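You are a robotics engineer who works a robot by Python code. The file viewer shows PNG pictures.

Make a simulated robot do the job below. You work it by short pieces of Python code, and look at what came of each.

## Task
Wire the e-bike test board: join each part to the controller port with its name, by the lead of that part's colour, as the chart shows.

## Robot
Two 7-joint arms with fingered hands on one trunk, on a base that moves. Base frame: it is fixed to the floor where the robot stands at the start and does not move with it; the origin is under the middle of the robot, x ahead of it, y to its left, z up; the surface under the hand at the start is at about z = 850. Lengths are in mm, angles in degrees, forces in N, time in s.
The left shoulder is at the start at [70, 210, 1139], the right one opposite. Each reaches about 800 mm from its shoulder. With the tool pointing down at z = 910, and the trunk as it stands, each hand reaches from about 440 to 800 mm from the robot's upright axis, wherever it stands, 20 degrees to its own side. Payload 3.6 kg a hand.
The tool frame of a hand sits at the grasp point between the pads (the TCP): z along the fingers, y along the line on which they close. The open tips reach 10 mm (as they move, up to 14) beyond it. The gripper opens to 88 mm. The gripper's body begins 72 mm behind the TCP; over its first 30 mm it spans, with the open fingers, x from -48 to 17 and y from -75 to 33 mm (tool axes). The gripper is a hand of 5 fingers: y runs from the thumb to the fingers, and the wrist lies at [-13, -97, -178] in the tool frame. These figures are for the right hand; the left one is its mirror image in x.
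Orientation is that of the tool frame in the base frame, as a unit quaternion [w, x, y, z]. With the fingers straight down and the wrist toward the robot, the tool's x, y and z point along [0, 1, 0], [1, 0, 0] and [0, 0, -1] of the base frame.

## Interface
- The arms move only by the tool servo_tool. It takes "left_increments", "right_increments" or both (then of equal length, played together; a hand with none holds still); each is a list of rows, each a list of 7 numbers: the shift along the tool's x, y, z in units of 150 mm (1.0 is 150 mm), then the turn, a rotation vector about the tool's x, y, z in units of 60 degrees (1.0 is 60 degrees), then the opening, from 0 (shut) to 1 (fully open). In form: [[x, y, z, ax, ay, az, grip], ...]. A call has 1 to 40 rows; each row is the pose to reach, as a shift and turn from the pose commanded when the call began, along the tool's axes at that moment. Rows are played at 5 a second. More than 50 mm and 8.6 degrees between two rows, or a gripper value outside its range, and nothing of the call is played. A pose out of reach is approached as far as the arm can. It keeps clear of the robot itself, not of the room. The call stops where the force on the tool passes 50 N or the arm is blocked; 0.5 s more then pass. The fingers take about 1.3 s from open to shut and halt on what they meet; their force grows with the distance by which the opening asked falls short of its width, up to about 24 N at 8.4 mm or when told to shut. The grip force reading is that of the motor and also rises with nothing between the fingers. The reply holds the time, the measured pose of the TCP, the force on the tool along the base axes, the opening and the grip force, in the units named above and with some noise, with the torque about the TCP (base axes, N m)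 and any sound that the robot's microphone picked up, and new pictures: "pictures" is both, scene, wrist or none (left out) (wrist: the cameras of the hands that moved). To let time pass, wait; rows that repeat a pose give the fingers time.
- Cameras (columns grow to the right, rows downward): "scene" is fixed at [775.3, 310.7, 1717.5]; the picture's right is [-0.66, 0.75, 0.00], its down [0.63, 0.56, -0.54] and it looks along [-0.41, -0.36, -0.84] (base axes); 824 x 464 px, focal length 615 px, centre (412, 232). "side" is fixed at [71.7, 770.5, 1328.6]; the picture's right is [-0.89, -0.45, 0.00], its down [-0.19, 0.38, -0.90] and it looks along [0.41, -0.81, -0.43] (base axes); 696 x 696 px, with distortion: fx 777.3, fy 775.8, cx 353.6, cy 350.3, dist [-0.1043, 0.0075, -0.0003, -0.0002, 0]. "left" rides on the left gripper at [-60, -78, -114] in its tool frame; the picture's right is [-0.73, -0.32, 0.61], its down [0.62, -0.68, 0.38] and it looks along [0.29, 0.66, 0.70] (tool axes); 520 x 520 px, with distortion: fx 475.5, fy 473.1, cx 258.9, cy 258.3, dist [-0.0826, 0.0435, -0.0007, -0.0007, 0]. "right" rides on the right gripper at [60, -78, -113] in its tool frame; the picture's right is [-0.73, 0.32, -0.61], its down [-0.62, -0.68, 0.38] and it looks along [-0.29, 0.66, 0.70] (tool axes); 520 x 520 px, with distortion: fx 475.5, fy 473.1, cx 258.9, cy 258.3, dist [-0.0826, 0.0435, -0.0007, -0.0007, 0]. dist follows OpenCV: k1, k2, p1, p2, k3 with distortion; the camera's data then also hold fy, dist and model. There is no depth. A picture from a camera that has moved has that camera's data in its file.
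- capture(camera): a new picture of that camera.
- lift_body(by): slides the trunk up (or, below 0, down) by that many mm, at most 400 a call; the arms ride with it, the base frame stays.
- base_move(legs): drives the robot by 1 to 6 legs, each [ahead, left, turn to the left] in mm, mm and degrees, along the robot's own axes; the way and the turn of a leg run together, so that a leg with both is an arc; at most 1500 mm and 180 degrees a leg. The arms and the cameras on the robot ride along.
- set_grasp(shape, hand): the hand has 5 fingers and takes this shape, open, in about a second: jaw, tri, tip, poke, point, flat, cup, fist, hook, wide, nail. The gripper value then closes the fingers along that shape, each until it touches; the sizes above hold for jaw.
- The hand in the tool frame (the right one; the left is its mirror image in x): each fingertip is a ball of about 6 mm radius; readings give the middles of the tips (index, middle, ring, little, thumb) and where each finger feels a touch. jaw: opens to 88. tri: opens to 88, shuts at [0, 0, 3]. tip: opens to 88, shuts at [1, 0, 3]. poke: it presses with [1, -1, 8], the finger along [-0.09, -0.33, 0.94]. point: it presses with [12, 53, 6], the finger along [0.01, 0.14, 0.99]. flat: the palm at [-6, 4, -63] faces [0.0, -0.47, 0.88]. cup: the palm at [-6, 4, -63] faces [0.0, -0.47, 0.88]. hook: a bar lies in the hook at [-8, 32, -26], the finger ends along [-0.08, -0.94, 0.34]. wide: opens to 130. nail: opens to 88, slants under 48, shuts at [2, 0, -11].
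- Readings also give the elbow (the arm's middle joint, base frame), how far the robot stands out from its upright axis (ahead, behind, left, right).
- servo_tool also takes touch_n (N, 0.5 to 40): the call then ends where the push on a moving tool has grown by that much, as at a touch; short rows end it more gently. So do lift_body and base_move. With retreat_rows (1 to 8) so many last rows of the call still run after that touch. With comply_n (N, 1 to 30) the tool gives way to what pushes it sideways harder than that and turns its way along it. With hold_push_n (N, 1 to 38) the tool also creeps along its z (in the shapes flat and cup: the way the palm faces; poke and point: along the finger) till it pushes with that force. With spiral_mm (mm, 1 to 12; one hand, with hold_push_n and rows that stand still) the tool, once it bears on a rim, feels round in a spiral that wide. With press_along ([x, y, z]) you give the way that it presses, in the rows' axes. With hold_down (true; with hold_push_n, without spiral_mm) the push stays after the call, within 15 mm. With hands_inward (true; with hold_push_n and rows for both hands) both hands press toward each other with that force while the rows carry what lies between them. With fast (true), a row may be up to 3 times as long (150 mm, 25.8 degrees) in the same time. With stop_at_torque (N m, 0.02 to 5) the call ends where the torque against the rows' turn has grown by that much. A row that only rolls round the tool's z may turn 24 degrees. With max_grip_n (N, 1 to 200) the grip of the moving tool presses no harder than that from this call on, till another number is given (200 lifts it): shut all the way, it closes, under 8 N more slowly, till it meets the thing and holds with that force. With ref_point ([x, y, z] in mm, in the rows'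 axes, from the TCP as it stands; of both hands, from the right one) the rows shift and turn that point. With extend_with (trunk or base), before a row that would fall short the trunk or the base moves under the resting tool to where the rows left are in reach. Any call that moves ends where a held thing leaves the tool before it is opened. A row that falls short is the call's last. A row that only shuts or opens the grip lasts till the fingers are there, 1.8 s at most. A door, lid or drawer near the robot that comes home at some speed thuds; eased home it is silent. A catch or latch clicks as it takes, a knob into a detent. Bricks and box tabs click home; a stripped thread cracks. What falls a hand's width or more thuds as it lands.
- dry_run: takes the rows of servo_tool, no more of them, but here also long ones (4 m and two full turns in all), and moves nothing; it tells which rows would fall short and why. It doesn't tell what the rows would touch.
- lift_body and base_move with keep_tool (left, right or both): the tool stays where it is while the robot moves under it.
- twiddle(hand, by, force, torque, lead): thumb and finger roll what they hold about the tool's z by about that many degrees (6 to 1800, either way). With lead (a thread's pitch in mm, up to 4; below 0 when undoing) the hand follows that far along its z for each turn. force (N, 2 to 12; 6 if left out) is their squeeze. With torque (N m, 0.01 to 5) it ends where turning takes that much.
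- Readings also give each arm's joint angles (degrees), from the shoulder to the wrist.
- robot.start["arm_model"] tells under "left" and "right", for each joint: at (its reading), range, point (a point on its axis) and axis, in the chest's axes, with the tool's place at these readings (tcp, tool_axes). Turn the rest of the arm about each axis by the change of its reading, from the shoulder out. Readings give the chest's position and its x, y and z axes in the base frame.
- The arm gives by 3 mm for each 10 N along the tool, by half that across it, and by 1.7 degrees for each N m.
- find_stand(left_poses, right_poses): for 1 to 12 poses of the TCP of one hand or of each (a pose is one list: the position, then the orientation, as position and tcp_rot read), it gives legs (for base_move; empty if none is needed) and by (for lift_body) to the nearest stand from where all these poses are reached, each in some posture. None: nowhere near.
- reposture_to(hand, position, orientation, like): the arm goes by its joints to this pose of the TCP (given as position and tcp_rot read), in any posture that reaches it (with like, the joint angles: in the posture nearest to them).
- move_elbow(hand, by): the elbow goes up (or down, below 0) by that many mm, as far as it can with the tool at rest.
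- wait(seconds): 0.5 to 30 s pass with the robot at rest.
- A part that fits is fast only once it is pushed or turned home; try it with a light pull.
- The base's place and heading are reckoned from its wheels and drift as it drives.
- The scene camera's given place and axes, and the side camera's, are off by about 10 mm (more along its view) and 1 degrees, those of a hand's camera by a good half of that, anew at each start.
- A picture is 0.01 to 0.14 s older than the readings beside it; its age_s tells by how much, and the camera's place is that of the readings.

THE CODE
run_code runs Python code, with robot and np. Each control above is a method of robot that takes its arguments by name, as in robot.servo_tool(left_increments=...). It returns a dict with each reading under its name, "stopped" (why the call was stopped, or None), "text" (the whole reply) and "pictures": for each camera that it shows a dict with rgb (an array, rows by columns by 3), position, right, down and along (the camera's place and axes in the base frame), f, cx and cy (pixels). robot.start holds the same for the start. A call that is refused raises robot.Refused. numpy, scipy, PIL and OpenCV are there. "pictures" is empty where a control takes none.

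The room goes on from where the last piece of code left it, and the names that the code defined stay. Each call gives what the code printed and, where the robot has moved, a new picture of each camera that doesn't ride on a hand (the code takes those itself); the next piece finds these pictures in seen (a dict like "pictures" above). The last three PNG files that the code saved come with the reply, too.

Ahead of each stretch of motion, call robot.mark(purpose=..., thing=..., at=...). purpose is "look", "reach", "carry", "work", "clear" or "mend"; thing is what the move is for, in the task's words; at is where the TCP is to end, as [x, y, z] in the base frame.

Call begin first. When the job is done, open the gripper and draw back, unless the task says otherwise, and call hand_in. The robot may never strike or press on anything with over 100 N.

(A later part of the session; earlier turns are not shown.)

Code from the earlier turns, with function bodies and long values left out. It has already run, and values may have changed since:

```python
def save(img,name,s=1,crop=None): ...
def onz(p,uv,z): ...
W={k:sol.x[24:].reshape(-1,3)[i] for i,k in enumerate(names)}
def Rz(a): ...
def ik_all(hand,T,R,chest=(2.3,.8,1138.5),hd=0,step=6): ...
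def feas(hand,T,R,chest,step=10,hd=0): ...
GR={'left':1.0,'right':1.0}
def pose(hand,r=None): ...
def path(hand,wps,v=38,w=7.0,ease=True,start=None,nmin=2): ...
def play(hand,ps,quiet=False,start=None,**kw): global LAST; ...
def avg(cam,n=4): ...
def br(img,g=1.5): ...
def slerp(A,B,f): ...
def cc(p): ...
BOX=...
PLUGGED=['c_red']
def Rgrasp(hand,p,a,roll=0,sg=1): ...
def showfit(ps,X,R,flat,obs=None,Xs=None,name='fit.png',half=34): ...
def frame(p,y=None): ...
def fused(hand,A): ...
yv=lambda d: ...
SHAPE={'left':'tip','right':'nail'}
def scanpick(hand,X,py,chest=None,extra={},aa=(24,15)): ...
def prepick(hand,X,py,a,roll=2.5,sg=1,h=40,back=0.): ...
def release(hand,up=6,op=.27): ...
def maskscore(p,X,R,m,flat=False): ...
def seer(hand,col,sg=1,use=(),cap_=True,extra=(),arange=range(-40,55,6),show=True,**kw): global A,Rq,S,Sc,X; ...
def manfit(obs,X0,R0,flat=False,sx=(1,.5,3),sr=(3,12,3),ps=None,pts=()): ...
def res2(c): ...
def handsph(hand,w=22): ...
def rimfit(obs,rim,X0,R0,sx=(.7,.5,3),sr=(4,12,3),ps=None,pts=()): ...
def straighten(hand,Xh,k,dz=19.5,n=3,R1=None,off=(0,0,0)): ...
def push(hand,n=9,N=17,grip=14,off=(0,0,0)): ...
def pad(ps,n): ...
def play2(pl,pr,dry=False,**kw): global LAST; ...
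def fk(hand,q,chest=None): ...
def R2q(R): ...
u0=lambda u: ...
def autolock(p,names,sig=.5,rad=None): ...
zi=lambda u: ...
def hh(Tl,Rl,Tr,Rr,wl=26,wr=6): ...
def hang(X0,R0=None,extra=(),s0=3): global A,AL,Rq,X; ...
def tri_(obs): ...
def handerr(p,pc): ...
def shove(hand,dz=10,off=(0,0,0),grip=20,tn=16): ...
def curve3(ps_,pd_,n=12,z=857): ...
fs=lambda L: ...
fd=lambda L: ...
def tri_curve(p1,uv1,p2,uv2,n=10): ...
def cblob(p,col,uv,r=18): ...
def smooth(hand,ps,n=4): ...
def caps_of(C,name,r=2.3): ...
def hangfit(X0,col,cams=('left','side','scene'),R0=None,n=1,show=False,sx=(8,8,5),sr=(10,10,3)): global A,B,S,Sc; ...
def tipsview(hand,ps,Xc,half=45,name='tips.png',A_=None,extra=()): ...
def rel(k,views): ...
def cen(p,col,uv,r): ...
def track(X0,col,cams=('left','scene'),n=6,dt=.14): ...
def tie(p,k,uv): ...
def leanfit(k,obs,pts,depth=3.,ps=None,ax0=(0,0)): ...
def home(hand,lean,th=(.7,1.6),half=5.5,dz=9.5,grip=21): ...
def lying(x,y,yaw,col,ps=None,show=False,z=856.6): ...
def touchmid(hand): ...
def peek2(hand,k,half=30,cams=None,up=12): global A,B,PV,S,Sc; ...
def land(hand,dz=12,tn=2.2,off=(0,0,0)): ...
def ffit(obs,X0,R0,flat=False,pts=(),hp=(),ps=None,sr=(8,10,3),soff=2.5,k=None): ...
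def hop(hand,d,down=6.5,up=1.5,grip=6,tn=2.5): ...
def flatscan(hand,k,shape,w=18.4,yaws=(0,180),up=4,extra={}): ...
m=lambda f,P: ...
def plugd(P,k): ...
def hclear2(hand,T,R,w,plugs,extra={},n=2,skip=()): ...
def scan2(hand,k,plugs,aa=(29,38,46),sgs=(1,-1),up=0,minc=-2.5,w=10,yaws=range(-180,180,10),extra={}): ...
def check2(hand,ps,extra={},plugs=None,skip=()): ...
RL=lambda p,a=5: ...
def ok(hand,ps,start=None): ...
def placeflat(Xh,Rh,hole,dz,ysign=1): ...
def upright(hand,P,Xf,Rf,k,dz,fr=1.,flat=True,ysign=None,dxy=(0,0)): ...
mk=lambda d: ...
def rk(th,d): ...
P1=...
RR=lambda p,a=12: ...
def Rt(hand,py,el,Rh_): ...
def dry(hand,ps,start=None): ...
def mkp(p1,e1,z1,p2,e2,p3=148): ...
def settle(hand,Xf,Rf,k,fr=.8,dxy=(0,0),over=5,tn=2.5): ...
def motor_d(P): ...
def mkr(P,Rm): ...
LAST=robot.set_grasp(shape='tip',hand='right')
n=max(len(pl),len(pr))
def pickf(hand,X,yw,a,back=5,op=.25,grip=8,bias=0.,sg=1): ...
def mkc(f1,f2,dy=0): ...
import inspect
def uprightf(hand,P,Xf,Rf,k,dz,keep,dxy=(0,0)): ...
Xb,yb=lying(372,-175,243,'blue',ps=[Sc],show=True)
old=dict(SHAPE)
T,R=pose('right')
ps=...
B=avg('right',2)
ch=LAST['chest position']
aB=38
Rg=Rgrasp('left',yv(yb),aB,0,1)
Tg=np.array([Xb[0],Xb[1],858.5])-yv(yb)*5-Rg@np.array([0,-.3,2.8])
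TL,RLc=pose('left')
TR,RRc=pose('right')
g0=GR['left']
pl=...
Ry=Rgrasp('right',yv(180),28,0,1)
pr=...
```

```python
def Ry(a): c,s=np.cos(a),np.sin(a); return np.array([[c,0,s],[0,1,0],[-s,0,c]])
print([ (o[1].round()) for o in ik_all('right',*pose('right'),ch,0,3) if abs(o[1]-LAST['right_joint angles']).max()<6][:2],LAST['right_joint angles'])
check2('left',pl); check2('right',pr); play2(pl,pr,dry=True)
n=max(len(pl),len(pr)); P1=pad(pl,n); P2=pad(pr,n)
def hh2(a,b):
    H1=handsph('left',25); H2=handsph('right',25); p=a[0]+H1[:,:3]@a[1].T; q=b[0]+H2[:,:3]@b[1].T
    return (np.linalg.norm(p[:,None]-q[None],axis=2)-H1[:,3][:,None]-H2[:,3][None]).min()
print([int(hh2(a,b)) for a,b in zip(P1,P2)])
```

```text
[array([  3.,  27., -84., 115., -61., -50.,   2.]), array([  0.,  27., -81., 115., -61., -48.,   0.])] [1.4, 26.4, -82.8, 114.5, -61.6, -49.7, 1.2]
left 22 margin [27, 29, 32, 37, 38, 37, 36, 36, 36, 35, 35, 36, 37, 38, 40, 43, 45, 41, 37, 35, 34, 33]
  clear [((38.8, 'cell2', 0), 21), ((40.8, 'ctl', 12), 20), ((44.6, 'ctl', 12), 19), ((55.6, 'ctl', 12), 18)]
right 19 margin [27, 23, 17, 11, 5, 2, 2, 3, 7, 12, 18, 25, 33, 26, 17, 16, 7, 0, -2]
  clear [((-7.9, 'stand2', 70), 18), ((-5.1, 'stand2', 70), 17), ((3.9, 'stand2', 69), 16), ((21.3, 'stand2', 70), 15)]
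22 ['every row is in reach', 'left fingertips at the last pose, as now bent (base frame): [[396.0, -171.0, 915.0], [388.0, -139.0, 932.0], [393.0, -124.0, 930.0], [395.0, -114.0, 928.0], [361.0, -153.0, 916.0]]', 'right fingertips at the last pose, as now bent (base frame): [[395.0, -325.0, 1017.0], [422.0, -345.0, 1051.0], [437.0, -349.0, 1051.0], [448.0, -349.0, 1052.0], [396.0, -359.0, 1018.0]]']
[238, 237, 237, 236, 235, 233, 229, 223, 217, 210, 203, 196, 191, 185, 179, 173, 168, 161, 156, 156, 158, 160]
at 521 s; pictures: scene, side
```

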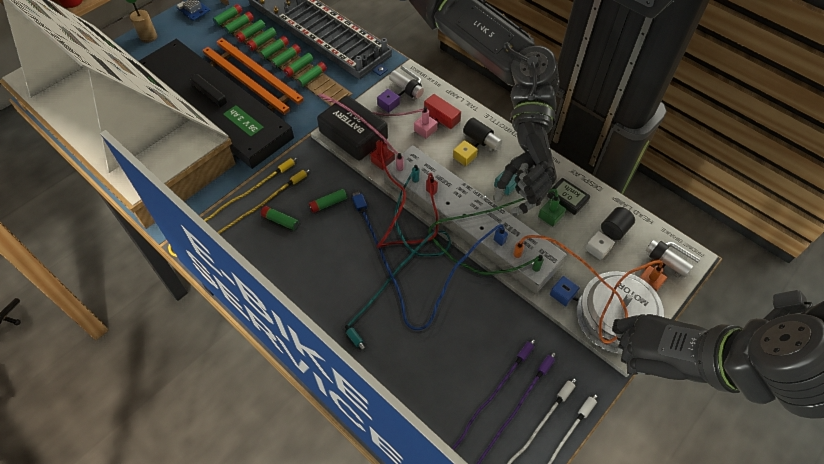

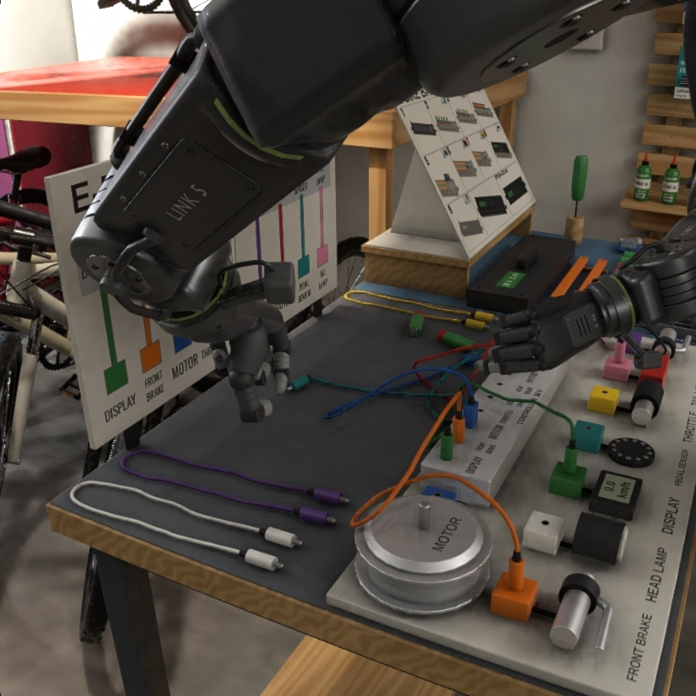

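```python
print(BOX['stand'],BOX['stand2'],BOX['pack'],BOX['batt'])
old=dict(SHAPE); SHAPE['left']=SHAPE['right']='nail'
for hand in('right','left'):
  for nm,X in(('y_out',(405,-326)),('y_in',(409,-290))):
    for sg in(1,-1):
      for a in(10,20,28):
        Tg,Rg_=prepick(hand,np.array([*X,856.5]),180,a,sg=sg,h=0,back=3); f=feas(hand,Tg,Rg_,ch,15)
        if f[0]>-10: print(hand,nm,sg,a,round(f[0]),hclear2(hand,Tg,Rg_,22,PLUGGED,{},3,('mat',)),[hclear2(hand,Tg+[0,0,h],Rg_,22,PLUGGED,{},1,('mat',))[0][:2] for h in(50,100,200)])
SHAPE.update(old)
```

```text
((458, -900, 850), (700, -387, 928)) ((510, -900, 850), (700, -400, 1130)) ((345, -800, 0), (455, -375, 890)) ((238, -330, 0), (322, -232, 907))
right y_out 1 10 2 [(2.6, 'pack', 18), (4.3, 'stand', 68), (16.1, 'stand2', 71)] [(16.1, 'stand2'), (16.1, 'stand2'), (43.4, 'stand2')]
right y_out -1 10 8 [(7.6, 'pack', 7), (39.5, 'stand', 11), (41.6, 'board', 51)] [(22.8, 'pack'), (60.0, 'stand'), (88.9, 'stand2')]
right y_out -1 20 7 [(7.7, 'pack', 7), (34.4, 'stand', 11), (49.1, 'batt', 51)] [(22.5, 'pack'), (59.2, 'stand'), (81.9, 'stand2')]
right y_out -1 28 7 [(7.8, 'pack', 7), (31.3, 'stand', 11), (52.5, 'cell2', 18)] [(22.2, 'pack'), (57.5, 'stand'), (76.9, 'stand2')]
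right y_in 1 10 13 [(15.6, 'stand2', 71), (21.7, 'cell1', 51), (23.9, 'cell2', 6)] [(15.6, 'stand2'), (15.6, 'stand2'), (56.0, 'stand2')]
right y_in -1 10 7 [(20.4, 'cell2', 15), (43.6, 'pack', 7), (45.0, 'board', 51)] [(53.3, 'cell2'), (80.5, 'stand'), (108.1, 'stand2')]
right y_in -1 20 5 [(20.0, 'cell2', 15), (43.7, 'pack', 7), (50.7, 'cell1', 19)] [(53.0, 'cell2'), (78.8, 'stand'), (102.7, 'stand2')]
right y_in -1 28 6 [(19.6, 'cell2', 17), (43.8, 'pack', 7), (45.4, 'cell1', 21)] [(52.6, 'cell2'), (77.3, 'stand'), (98.9, 'stand2')]
at 521 s; pictures: none, as the robot has not moved
```

```python
RyP=Rgrasp('right',yv(180),-15,0,1)
pr=smooth('right',path('right',[((300,-60,1025),slerp(RRc,RyP,.3),.25),((345,-290,1040),RyP,.25)],v=30,w=6.5),3)
check2('right',pr); play2(pl,pr,dry=True)
n=max(len(pl),len(pr)); print([int(hh2(a,b)) for a,b in zip(pad(pl,n),pad(pr,n))])
print(feas('right',pr[-1][0],pr[-1][1],ch,15),feas('left',Tg*0+pl[-1][0],pl[-1][1],ch,15))
```

```text
right 16 margin [28, 24, 19, 13, 8, 5, 2, 2, 3, 4, 7, 11, 16, 20, 22, 23]
  clear [((36.2, 'in_c_blue', 0), 0), ((41.8, 'in_c_blue', 0), 1), ((56.5, 'in_c_blue', 0), 2), ((73.8, 'in_c_red', 12), 4)]
22 ['every row is in reach', 'left fingertips at the last pose, as now bent (base frame): [[396.0, -171.0, 915.0], [388.0, -139.0, 932.0], [393.0, -124.0, 930.0], [395.0, -114.0, 928.0], [361.0, -153.0, 916.0]]', 'right fingertips at the last pose, as now bent (base frame): [[343.0, -275.0, 1036.0], [338.0, -295.0, 1080.0], [350.0, -298.0, 1090.0], [357.0, -298.0, 1098.0], [342.0, -309.0, 1037.0]]']
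[238, 237, 234, 232, 231, 230, 230, 229, 227, 224, 220, 217, 213, 204, 188, 169, 151, 141, 137, 136, 138, 138]
(np.float64(23.103021474526884), array([-28.27,  74.12,   2.76, 120.9 ,  97.6 , -49.07, -81.7 ]), array([  56.34, -503.68, 1299.29])) (np.float64(33.85608270839907), array([ 37.36,  10.86, -88.66,  78.66,  21.2 , -23.73,  75.1 ]), array([ 256.12,  241.  , 1142.58]))
at 521 s; pictures: scene, side
```

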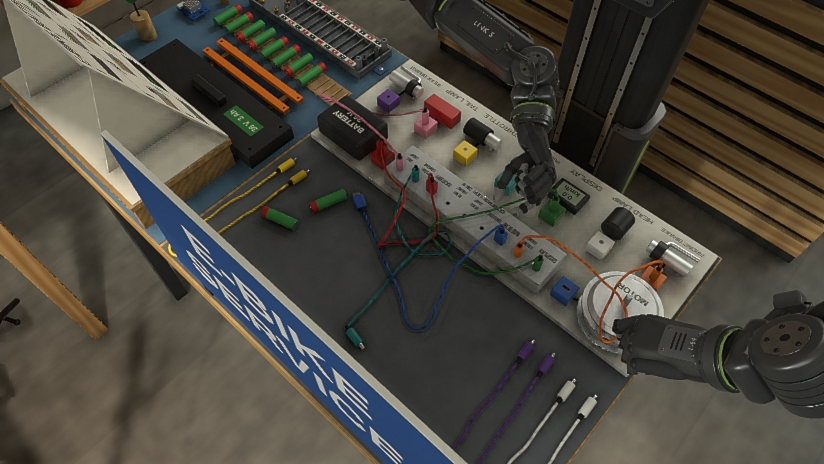

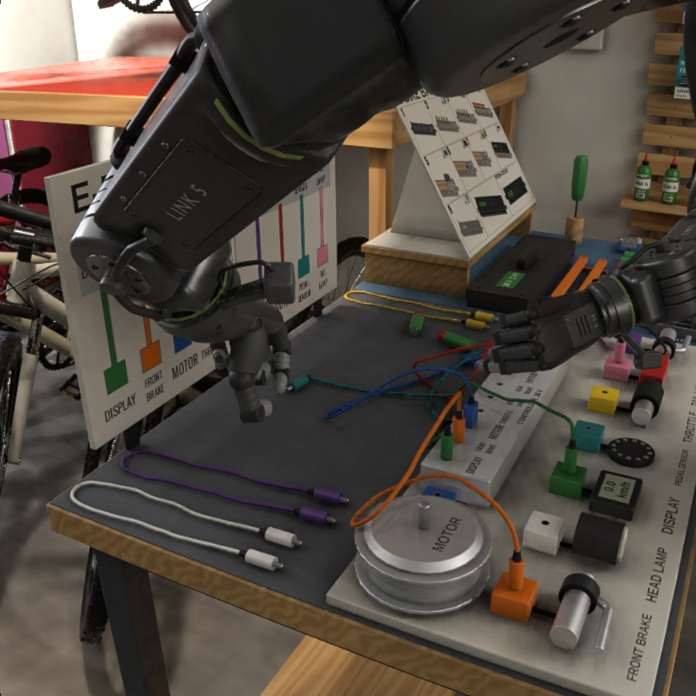

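```python
robot.mark(purpose='reach',thing='free blue plug',at=[float(v) for v in pl[-1][0]])
LAST=robot.set_grasp(shape='tip',hand='left'); GR['left']=1.; SHAPE['left']='tip'
play2(pl,pr); print(LAST['left_elbow'])
A=avg('left',3); S=avg('side',6); Sc=avg('scene',6); save(br(A['rgb'],1.4),'c.png',2)
```

```text
t 527.1 left pos [376.2, -168.3, 906.3] F [0.2, -0.7, -0.1] M [-0.02, 0.0, 0.02] w 25.2 gf 0.1 q [68.3, -1.2, -135.4, 80.3, 157.3, 25.6, -13.1] chest 1384.8 stopped None
   > left joints allow a turn about the tool's z of: [10.0, 0.0]
   > right joints allow a turn about the tool's z of: [20.0, -150.0]
t 527.1 right pos [342.2, -292.3, 1039.5] F [0.1, 0.5, 0.4] M [-0.03, 0.02, 0.01] w 22.3 gf 0.0 q [45.1, 90.3, -80.9, 122.2, 110.1, -32.1, -87.5] chest 1384.8 stopped None
   > left joints allow a turn about the tool's z of: [10.0, 0.0]
   > right joints allow a turn about the tool's z of: [20.0, -150.0]
[350.3, 185.4, 1256.5]
at 527 s; pictures: scene, side, c.png
```

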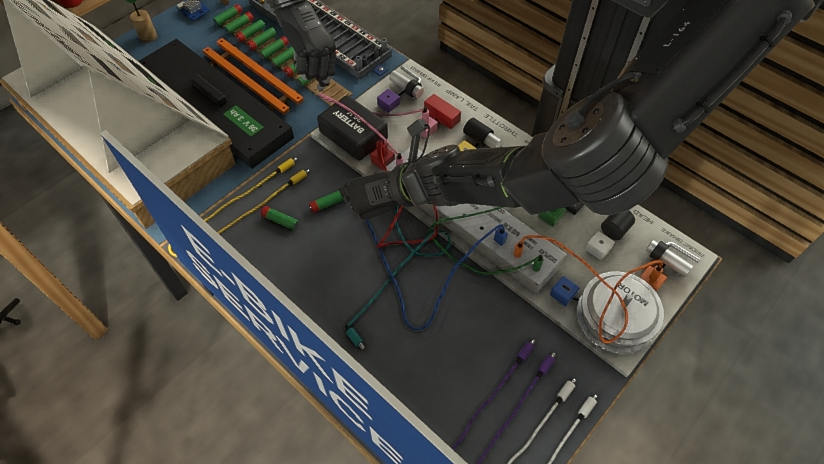

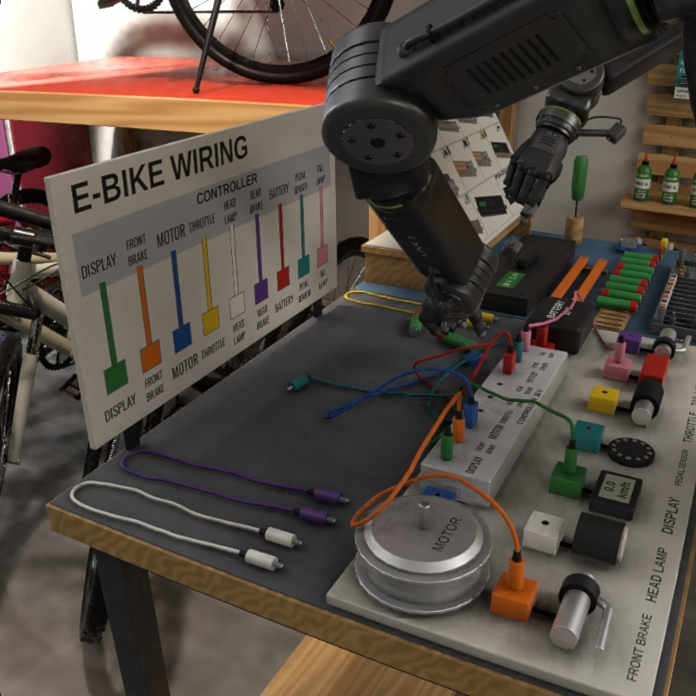

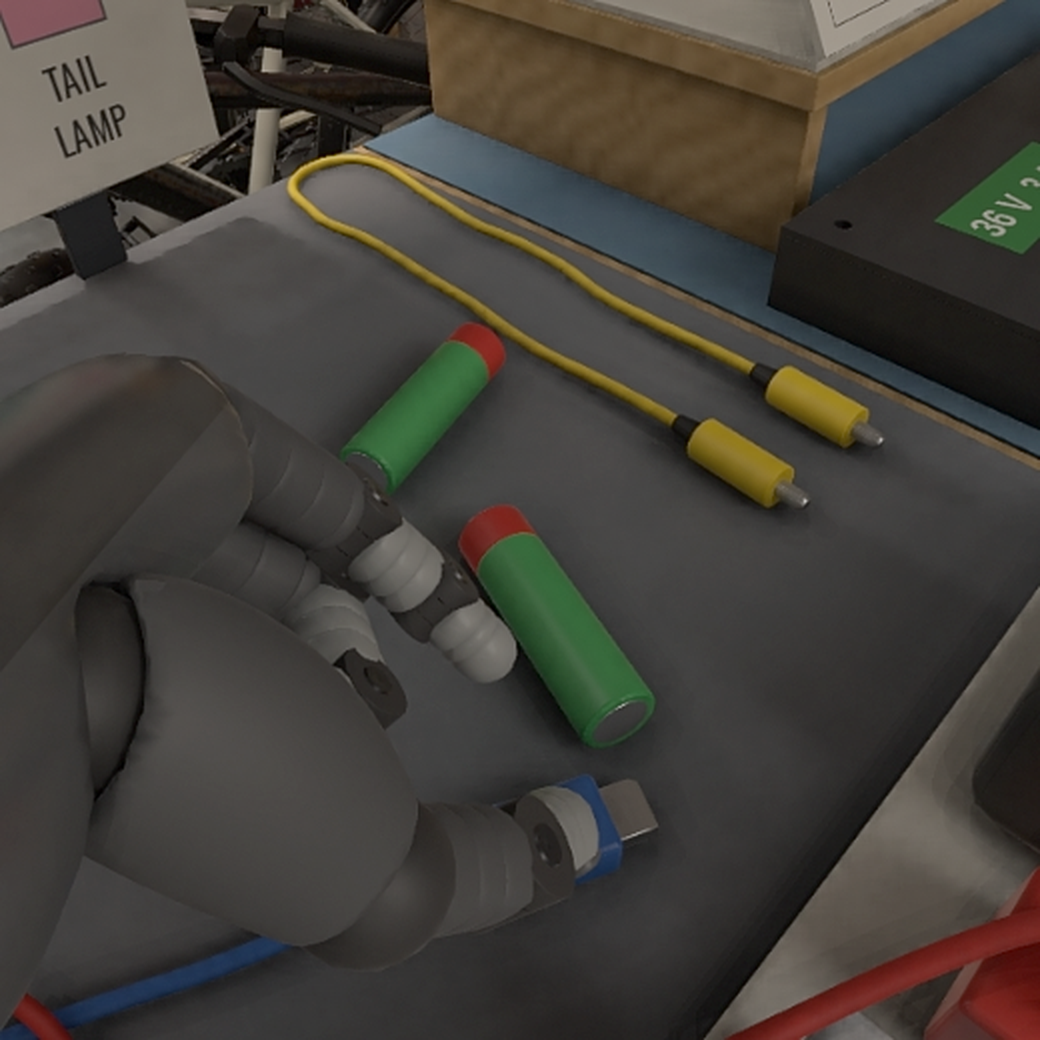

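```python
R0=frame(yv(yb),np.cross([0,0,1.],yv(yb)))
showfit([A],Xb,R0,True)
q=cc(A)
for uv in[(598,787),(637,780),(658,825),(620,842)]:
    P=onz(q,(np.array(uv)+.5)/2-.5,858.2); print(P,R0.T@(P-Xb))
for uv in[(587,775),(622,850)]:
    P=onz(q,(np.array(uv)+.5)/2-.5,862.); print(P,R0.T@(P-Xb))
print(fused('left',A)[0],pose('left')[0])
```

```text
[ 374.04 -190.91  858.2 ] [-1.68  7.52 15.33]
[ 369.05 -197.7   858.2 ] [-1.68  6.1  23.64]
[ 359.47 -192.66  858.2 ] [-1.68 -4.72 23.41]
[ 362.81 -184.6   858.2 ] [-1.68 -5.34 14.71]
[ 376.31 -189.85  862.  ] [-5.48  9.08 13.37]
[ 360.5  -182.11  862.  ] [-5.48 -8.52 13.51]
[ 376.7  -167.4   907.31] [ 376.2 -168.3  906.3]
at 527 s; pictures: fit.png
```

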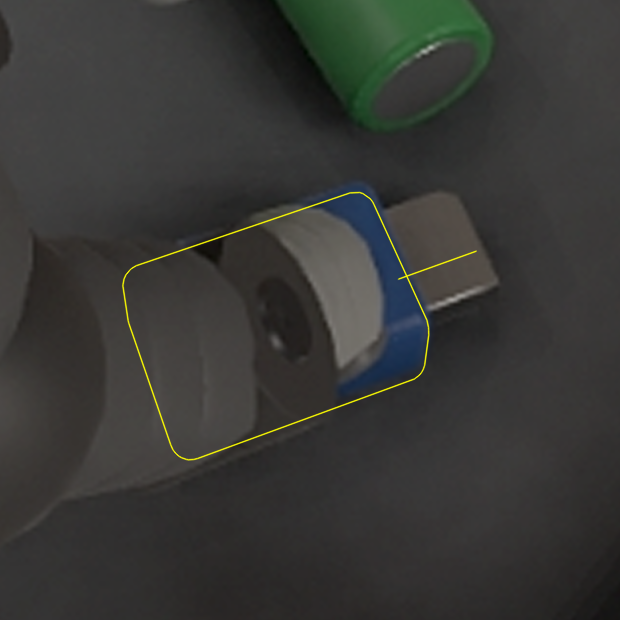

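```python
Xb2=Xb+R0[:,1]*.6+R0[:,2]*.2
Rg=Rgrasp('left',yv(yb),aB,0,1); Tg=np.array([Xb2[0],Xb2[1],858.5])-yv(yb)*5-Rg@np.array([0,-.3,2.8])
Xh=Rg.T@(np.array([Xb2[0],Xb2[1],856.])-Tg); Rh=Rg.T@R0
Ti,Ri=placeflat(Xh,Rh,W['p_blue'],12,ysign=1)
if Ri[0,2]<0: Ti,Ri=placeflat(Xh,Rh,W['p_blue'],12,ysign=-1)
print(Ti,Ri)
def mkb(fs,start):
    T,R=start
    return path('left',[(T+[12,14,26],R,0),((455,-120,925),slerp(R,Ri,fs[0]),0),((450,0,1020),slerp(R,Ri,fs[1]),0),((400,150,1040),slerp(R,Ri,fs[2]),0),(Ti+[45,0,75],Ri,0),(Ti+[22,0,25],Ri,0),(Ti+[5,0,3],Ri,0)],v=26,w=6.5,start=start)
down=path('left',[(Tg,Rg,.27)],v=15)
for fs in[(.03,.4,.85),(.1,.6,.95),(0,.2,.7)]:
    ps=mkb(fs,(Tg,Rg)); print(fs,len(ps),dry('left',down+ps)[:200])
check2('left',ps)
```

```text
[279.49 187.53 926.98] [[ 0.62  0.    0.79]
 [ 0.   -1.    0.  ]
 [ 0.79 -0.   -0.62]]
(0.03, 0.4, 0.85) 27 every row is in reach
(0.1, 0.6, 0.95) 27 every row is in reach
(0, 0.2, 0.7) 29 every row is in reach
left 29 margin [32, 34, 35, 37, 38, 42, 46, 50, 47, 42, 38, 34, 31, 28, 24, 22, 19, 17, 15, 13, 12, 11, 11, 11, 13, 17, 20, 23, 24]
  clear [((11.0, 'mat', 0), 0), ((18.1, 'motor', 12), 28), ((24.3, 'motor', 12), 27), ((27.8, 'mat', 0), 1)]
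at 527 s; pictures: scene, side
```

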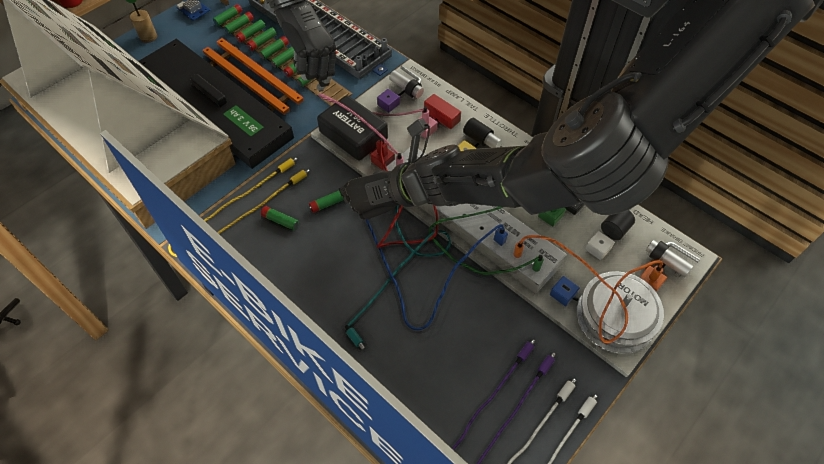

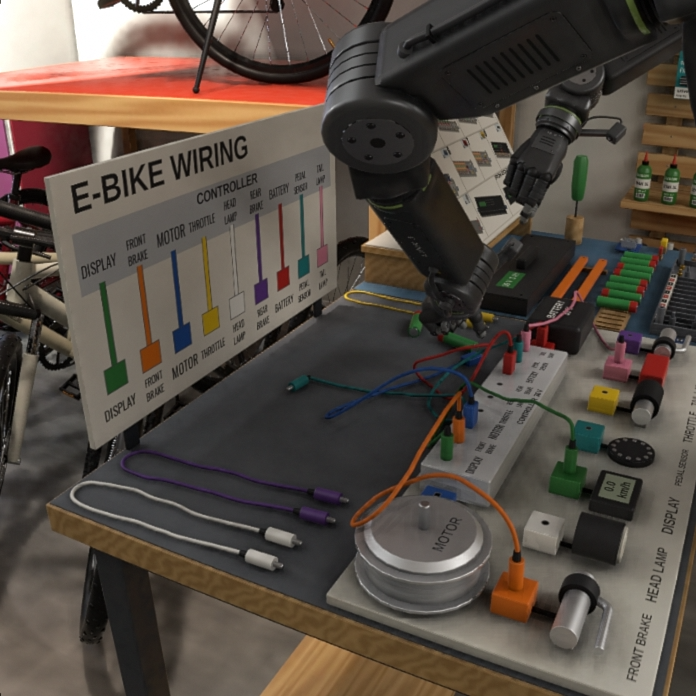

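```python
robot.mark(purpose='reach',thing='free blue plug',at=[float(v) for v in Tg])
pickf('left',Xb2,yb,aB,back=6.5,op=.27,grip=9)
A=avg('left',3); save(br(A['rgb'],1.4),'c.png',2)
```

```text
t 531.4 left pos [378.8, -167.3, 860.5] F [0.3, -1.5, 0.8] M [-0.01, 0.0, -0.02] w 13.2 gf 3.9 q [57.6, -0.8, -130.4, 67.4, 145.5, 19.0, -10.3] chest 1384.8 stopped None
   > left_touch: [[-0.4, 10.0, 3.8], -, -, -, [0.5, -8.6, 4.3]]
   > left joints allow a turn about the tool's z of: [0.0, -10.0]
[[0.1, 13.3, 3.9], [6.8, -3.2, -45.7], [20.7, -4.9, -52.1], [30.1, -6.5, -55.9], [-0.6, -13.6, 2.5]]
at 531 s; pictures: scene, side, c.png
```

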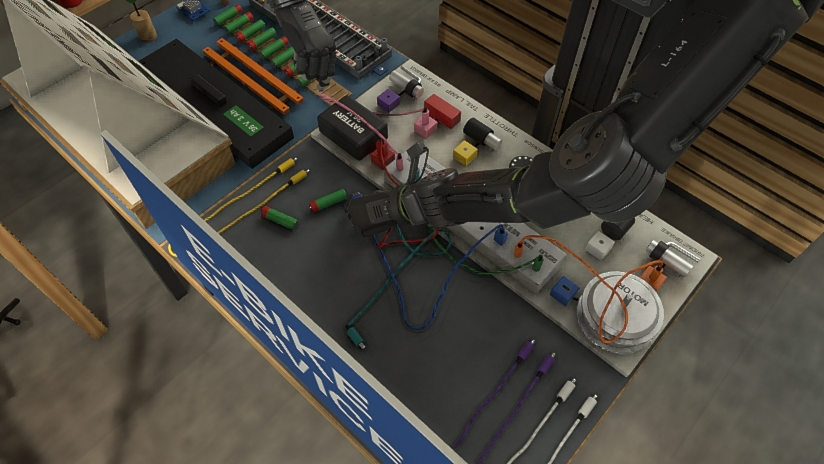

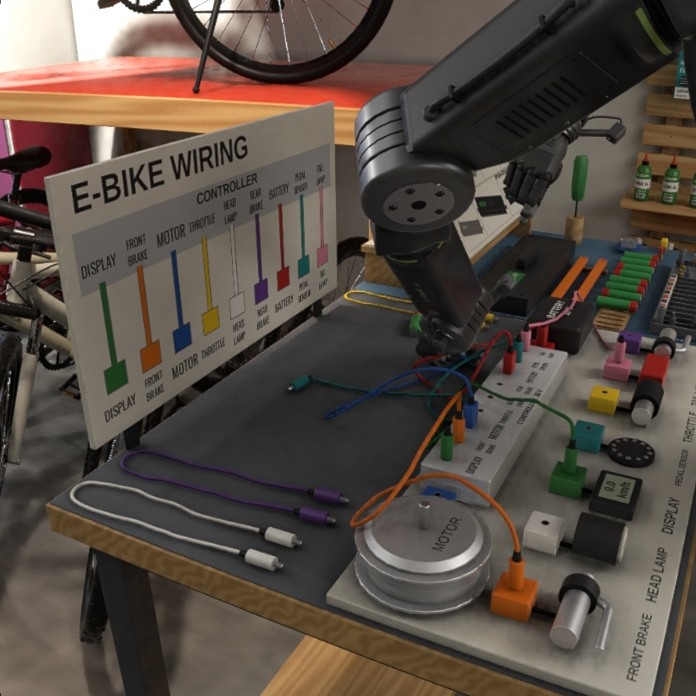

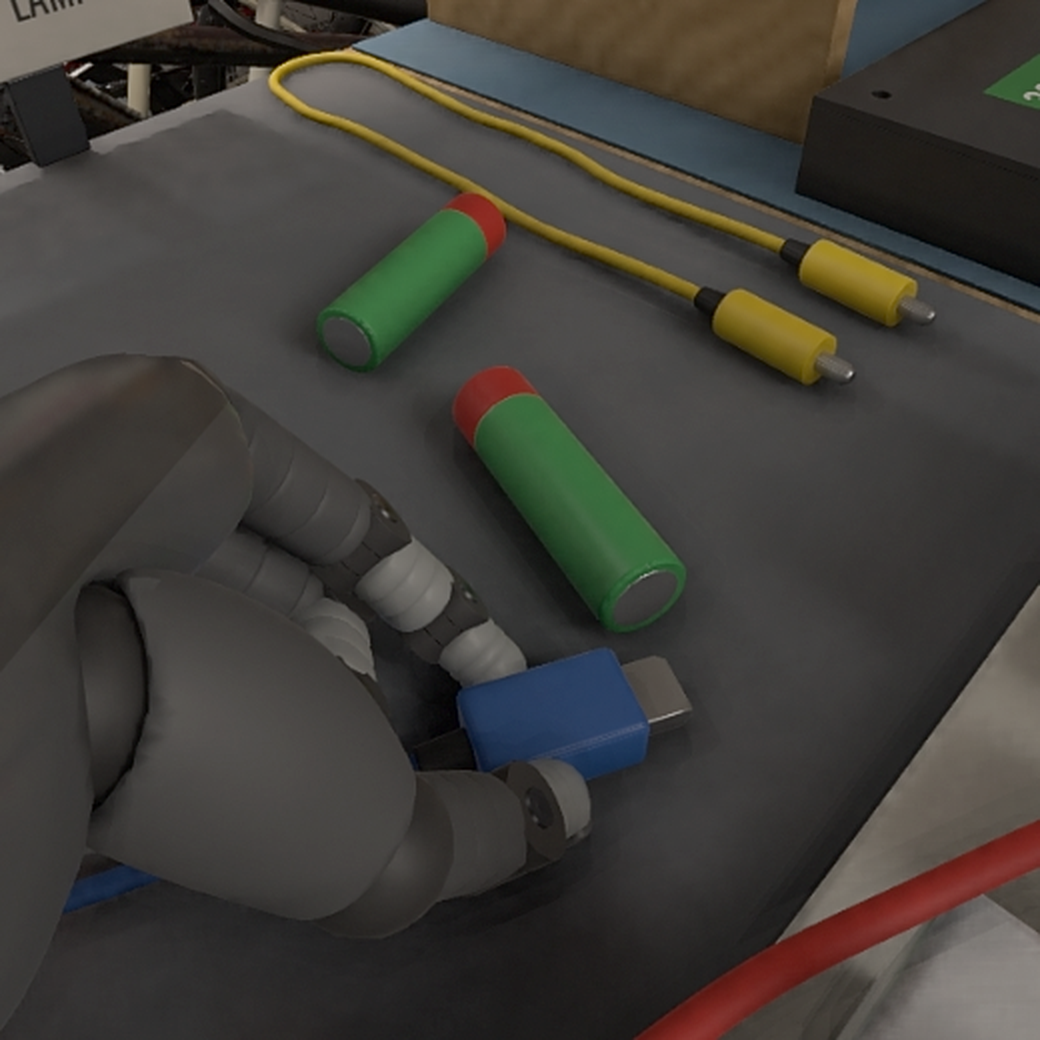

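```python
T,R=fused('left',A); Xh=R.T@(np.array([Xb2[0],Xb2[1],856.])-T); Rh=R.T@R0; print(Xh)
Ti,Ri=placeflat(Xh,Rh,W['p_blue'],12,ysign=1)
if Ri[0,2]<0: Ti,Ri=placeflat(Xh,Rh,W['p_blue'],12,ysign=-1)
T,R=pose('left')
ps=smooth('left',path('left',[(T+[8,12,28],R,0),((460,-120,925),slerp(R,Ri,.05),0),((460,0,1010),slerp(R,Ri,.45),0),((400,150,1030),slerp(R,Ri,.9),0),(Ti+[55,0,80],Ri,0)],v=24,w=6.),3)
if ok('left',ps):
    robot.mark(purpose='carry',thing='blue plug to the MOTOR socket',at=[float(v) for v in Ti])
    play('left',ps,max_grip_n=11); print(LAST['left_fingertips'],LAST['left_elbow'])
    A=avg('left',3); save(br(A['rgb'],1.4),'c.png',2)
```

```text
[-3.82 -1.3   8.38]
every row is in reach
t 538.0 left pos [333.4, 185.7, 1010.6] F [-0.3, -0.1, -0.5] M [0.0, -0.03, 0.01] w 15.4 gf 4.9 q [71.0, 71.9, -139.0, 132.1, 119.3, 35.6, -130.5] chest 1386.9 stopped None
   > left_touch: [[0.9, 9.1, 3.2], -, -, -, [-1.4, -9.6, 2.1]]
   > left joints allow a turn about the tool's z of: [20.0, -210.0]
[[0.4, 13.1, 3.0], [7.3, -1.6, -47.9], [21.5, -4.3, -53.7], [31.1, -4.9, -58.5], [-1.6, -12.3, 1.9]] [170.9, 495.6, 1331.6]
at 538 s; pictures: scene, side, c.png
```

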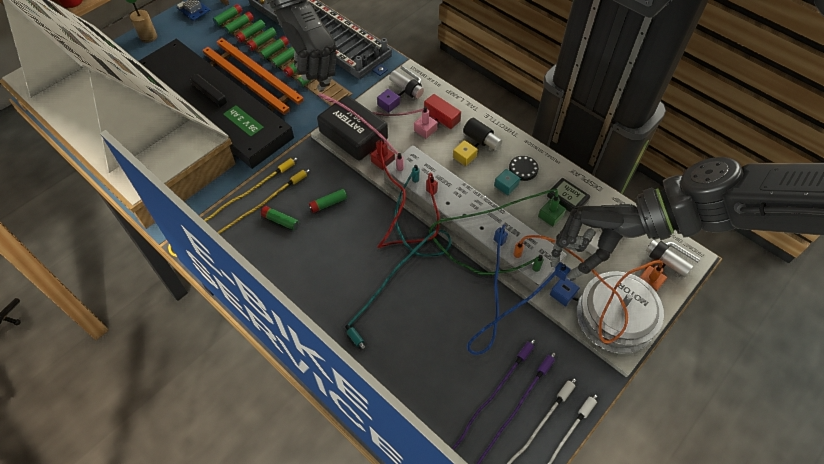

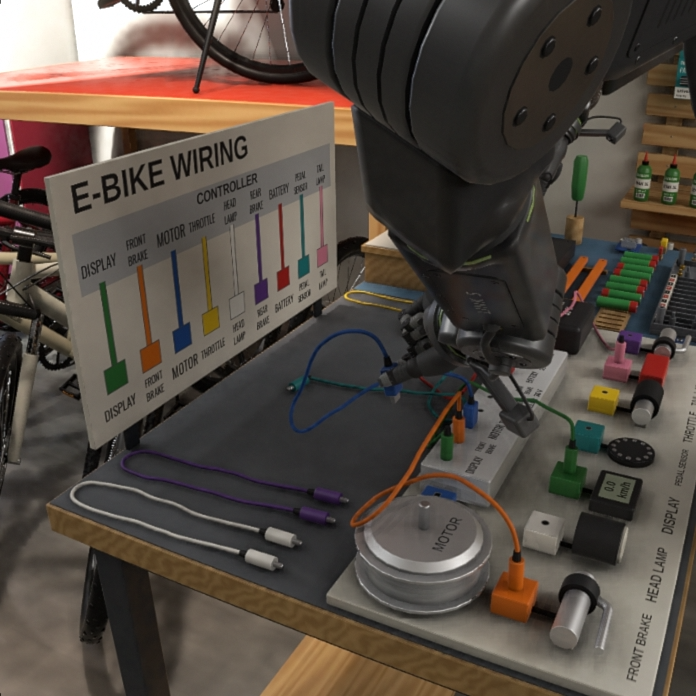

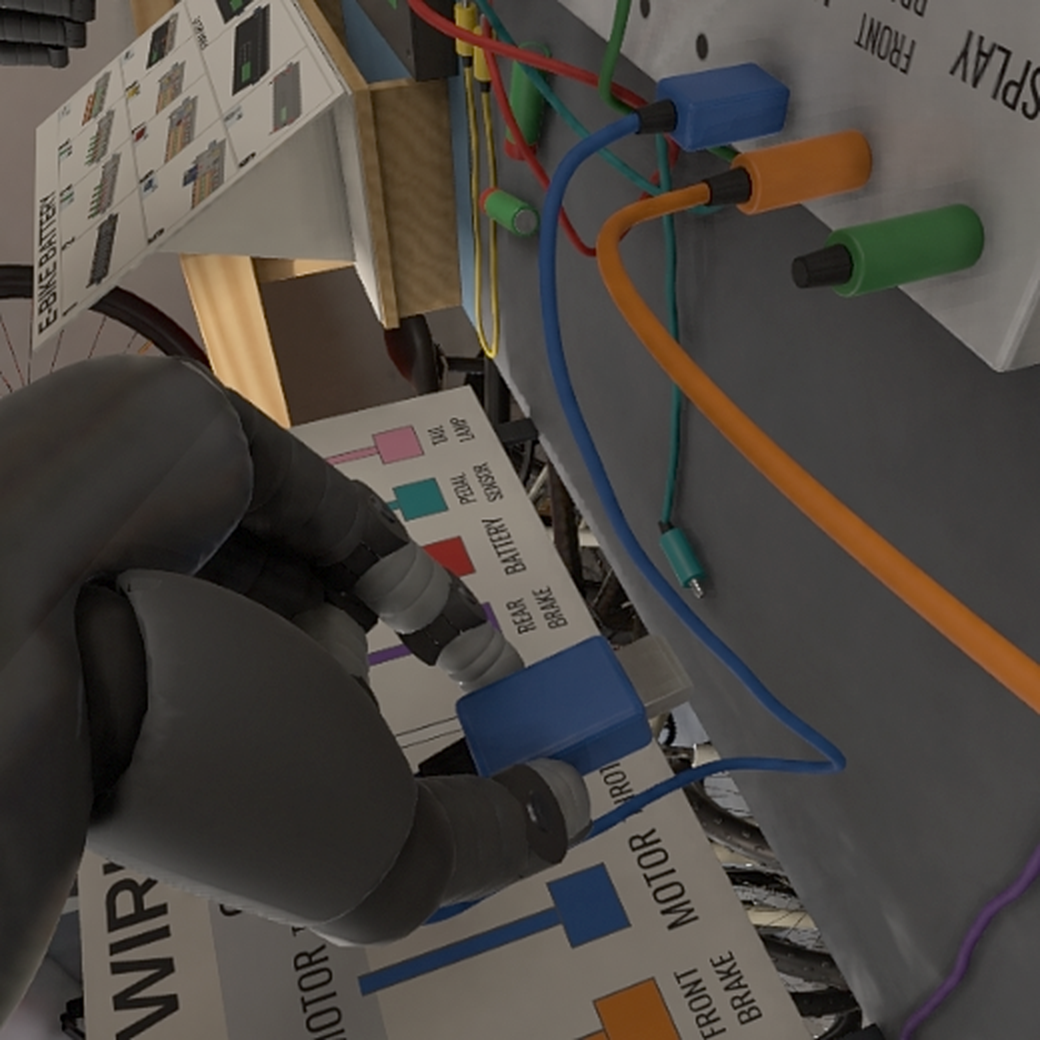

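```python
S=avg('side',6); Sc=avg('scene',6)
T,R=fused('left',A); Xw=T+R@Xh; Rw=R@Rh
u=lambda x,y:(np.array([x,y])+.5)/2-.5
obs=[(A,'b',[u(*p) for p in [(465,696),(530,665),(595,636),(652,740),(620,757),(590,771),(462,725)]]),
     (A,'p',[u(*p) for p in [(625,643),(650,633),(690,690),(660,710)]])]
Xf,Rf,off=ffit(obs,Xw,Rw,True,(),(),[A,S,Sc],sr=(8,20,6),soff=.5,k='p_blue'); print(Rf)
```

```text
ffit [  2.2  -1.   -1.9  -1.8 -13.8   1.4  -0.    0.    0. ] res [ 0.4 -0.2 -1.8  1.4  0.1 -0.6  0.1  1.5  0.  -0.1  0. ] axis [-0.24 -0.03 -0.97]
   ball-hole [50.7 -1.6 93.2] centre [ 56.3  -1.  115.6]
[[ 0.97 -0.02 -0.24]
 [-0.03 -1.   -0.03]
 [-0.24  0.03 -0.97]]
at 538 s; pictures: fit.png
```

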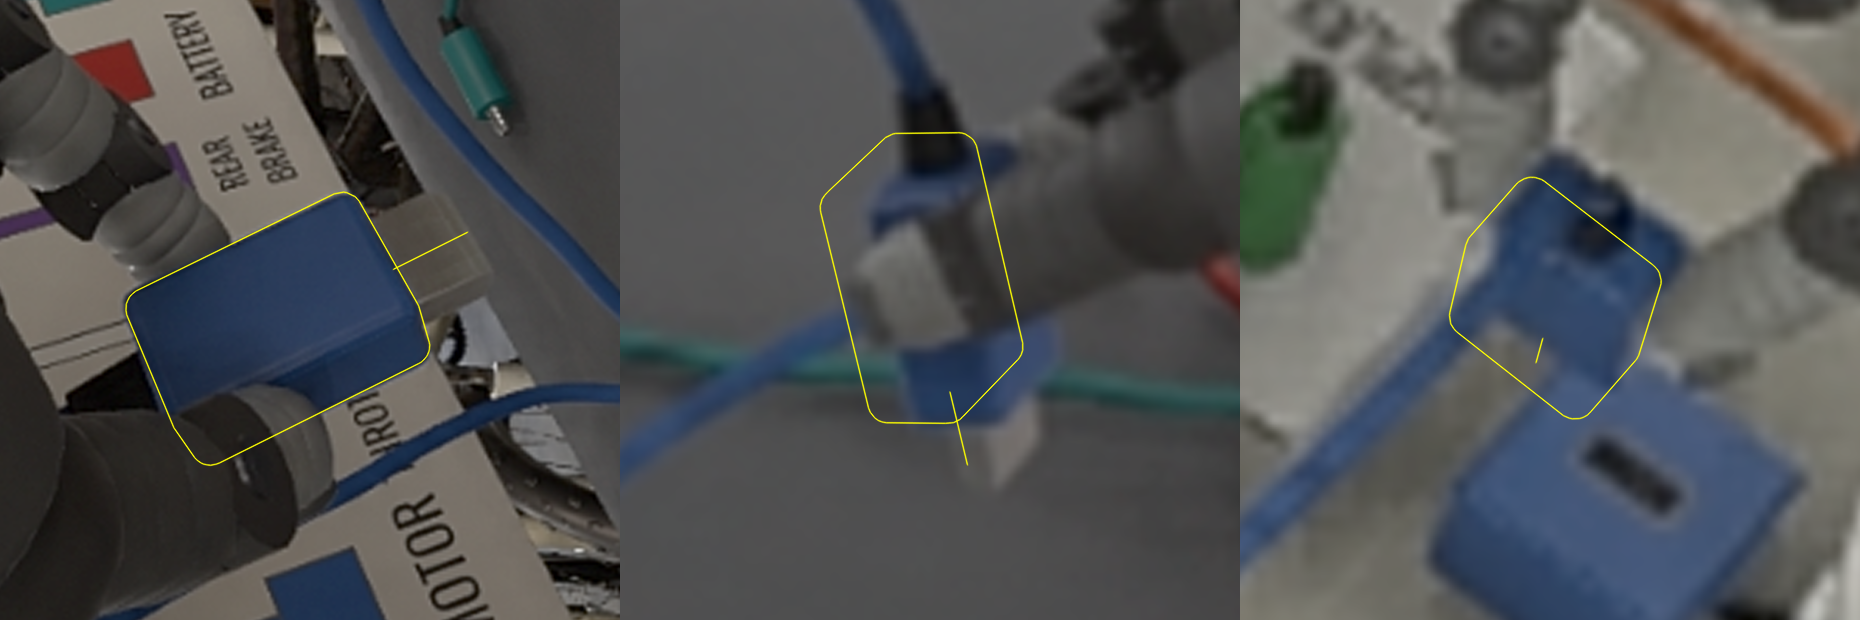

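```python
Xh,Rh=R.T@(Xf-T),R.T@Rf
Tn,Rn,st=uprightf('left',A,Xf,Rf,'p_blue',8,11,dxy=(4.3,0.5))
print(Tn,np.degrees(np.arcsin(-Rn[2,2])),hclear2('left',Tn+[-9,0,-17],Rn,15,PLUGGED,{},4,('p_blue',)))
ps=smooth('left',path('left',[(Tn+[27,0,55],Rn,0),(Tn+[5,0,24],Rn,0),(Tn,Rn,0)],v=13,w=3),2)
if ok('left',ps):
    play('left',ps,max_grip_n=11); print(LAST['left_fingertips'])
    mp=peek2('left','p_blue',half=38,up=22)
```

```text
[285.58 187.51 925.65] 35.5460196020572 [(2.5, 'motor', 13), (10.2, 'ctl', 1), (25.8, 'in_c_green', 1), (26.6, 'in_p_orange', 75)]
every row is in reach
t 540.5 left pos [285.3, 187.9, 922.7] F [0.3, -0.1, -0.1] M [0.0, 0.01, 0.02] w 15.4 gf 5.2 q [38.9, 64.2, -121.9, 117.5, 104.0, 45.6, -126.8] chest 1385.6 stopped None
   > left_touch: [[0.5, 9.0, 3.3], -, -, -, [-0.7, -8.5, 1.7]]
   > left joints allow a turn about the tool's z of: [30.0, -260.0]
[[0.4, 13.1, 3.0], [7.3, -1.6, -47.9], [21.5, -4.3, -53.7], [31.1, -4.9, -58.5], [-1.6, -12.3, 1.9]]
left c_green [230.  52.] left p_blue [477. 246.] side c_green [1001.  151.] side p_blue [921. 461.] scene p_blue [1509.  399.]
at 540 s; pictures: scene, side, peek.png
```

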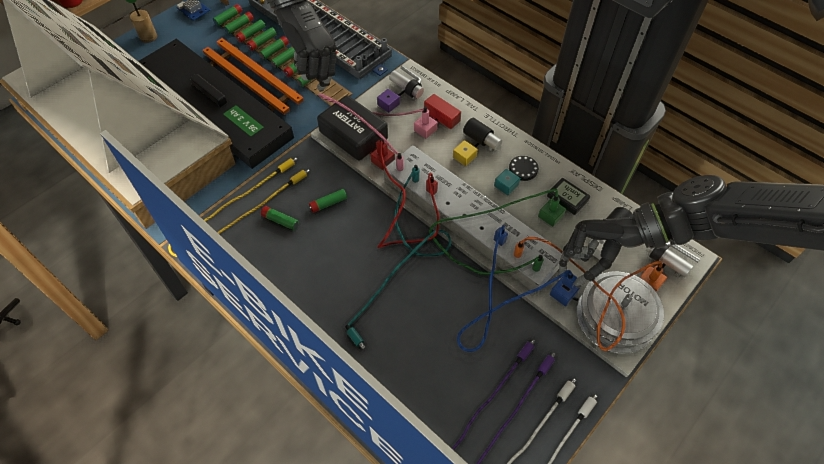

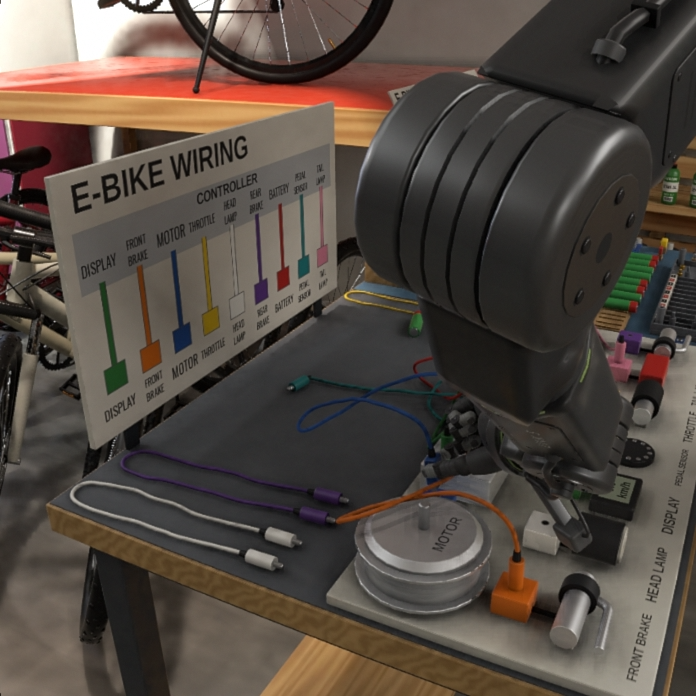

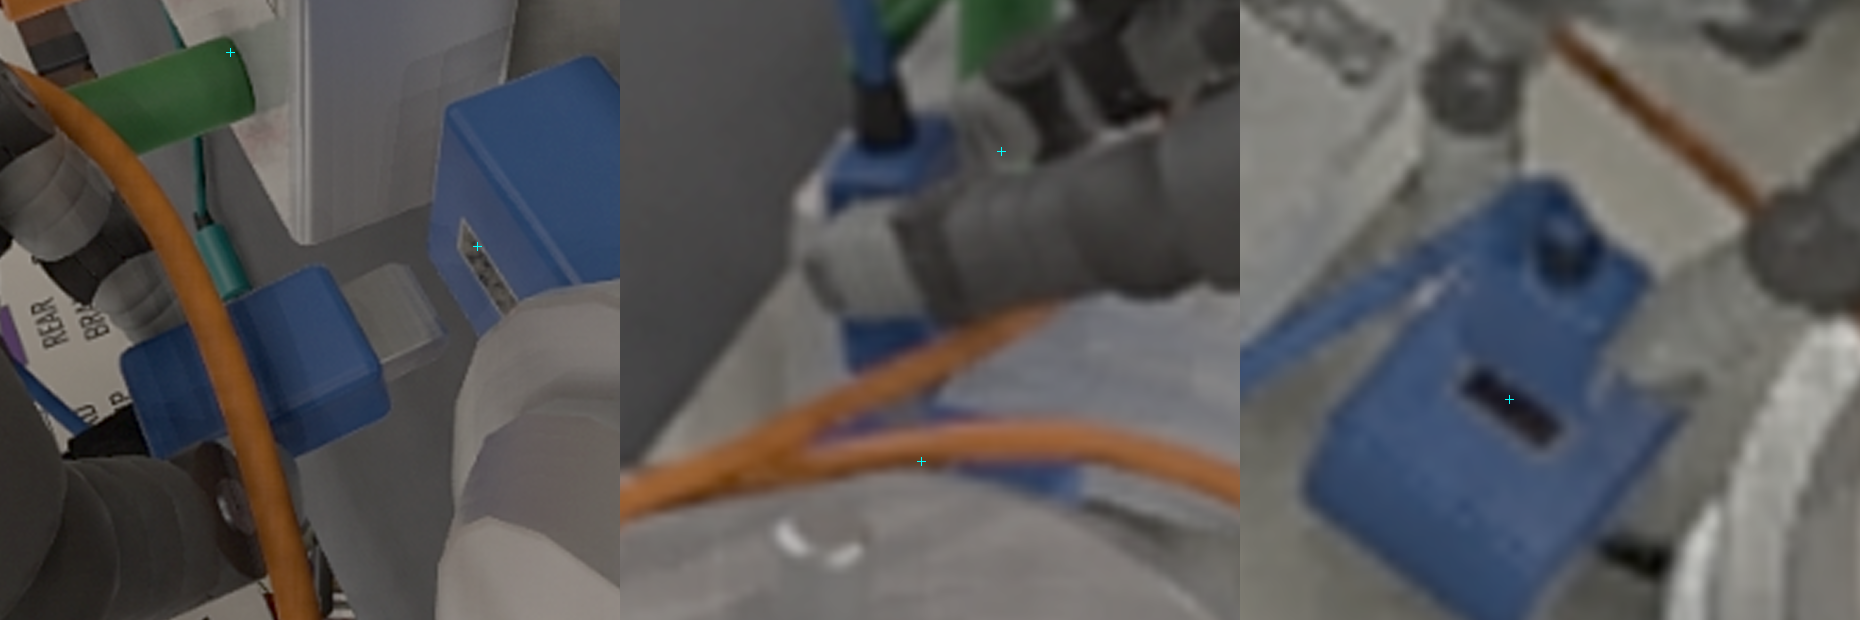

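```python
T,R=fused('left',A); Xw=T+R@Xh; Rw=R@Rh
print(onz(cc(Sc),mp[2](1512,408),885.15),W['p_blue'])
Wb=(onz(cc(Sc),mp[2](1512,408),885.15)*.6+W['p_blue']*.4); W['p_blue']=Wb
obs=[(A,'b',[mp[0](*p) for p in [(124,352),(180,325),(260,289),(318,265),(388,412),(340,438),(300,456),(128,390)]]),
     (A,'p',[mp[0](*p) for p in [(355,280),(395,264),(444,335),(420,360),(392,378)]]),
     (S,'b',[mp[1](*p) for p in [(828,180),(840,335),(846,365),(945,115),(958,160)]]),
     (Sc,'b',[mp[2](*p) for p in [(1548,176),(1605,232),(1650,275),(1456,330),(1490,362)]])]
hp=[(A,mp[0](487,267),W['p_blue'],1.2)]
Xf,Rf,off=ffit(obs,Xw+[-4,0,0],Rw,True,(),hp,[A,S,Sc],sr=(8,10,6),soff=4,k='p_blue'); print(Rf)
```

```text
[284.99 188.83 885.15] [284.2  187.83 885.16]
ffit [-1.5 -0.1  2.7  0.7  0.4 -3.6 -5.6  0.   1.7] res [ 0.1 -0.2 -0.9 -0.4  0.1  0.2 -0.4 -0.2  0.5  0.5 -0.4 -0.5  1.9 -3.2 -0.3 -0.  -1.3  0.1  2.3 -0.9 -1.4 -0.   0.3 -0.1  1.8] axis [-0.18  0.01 -0.98]
   ball-hole [-0.4  0.8  8.9] centre [ 3.7  0.6 31.6]
[[ 0.98  0.06 -0.18]
 [ 0.06 -1.    0.01]
 [-0.18 -0.02 -0.98]]
at 540 s; pictures: fit.png
```

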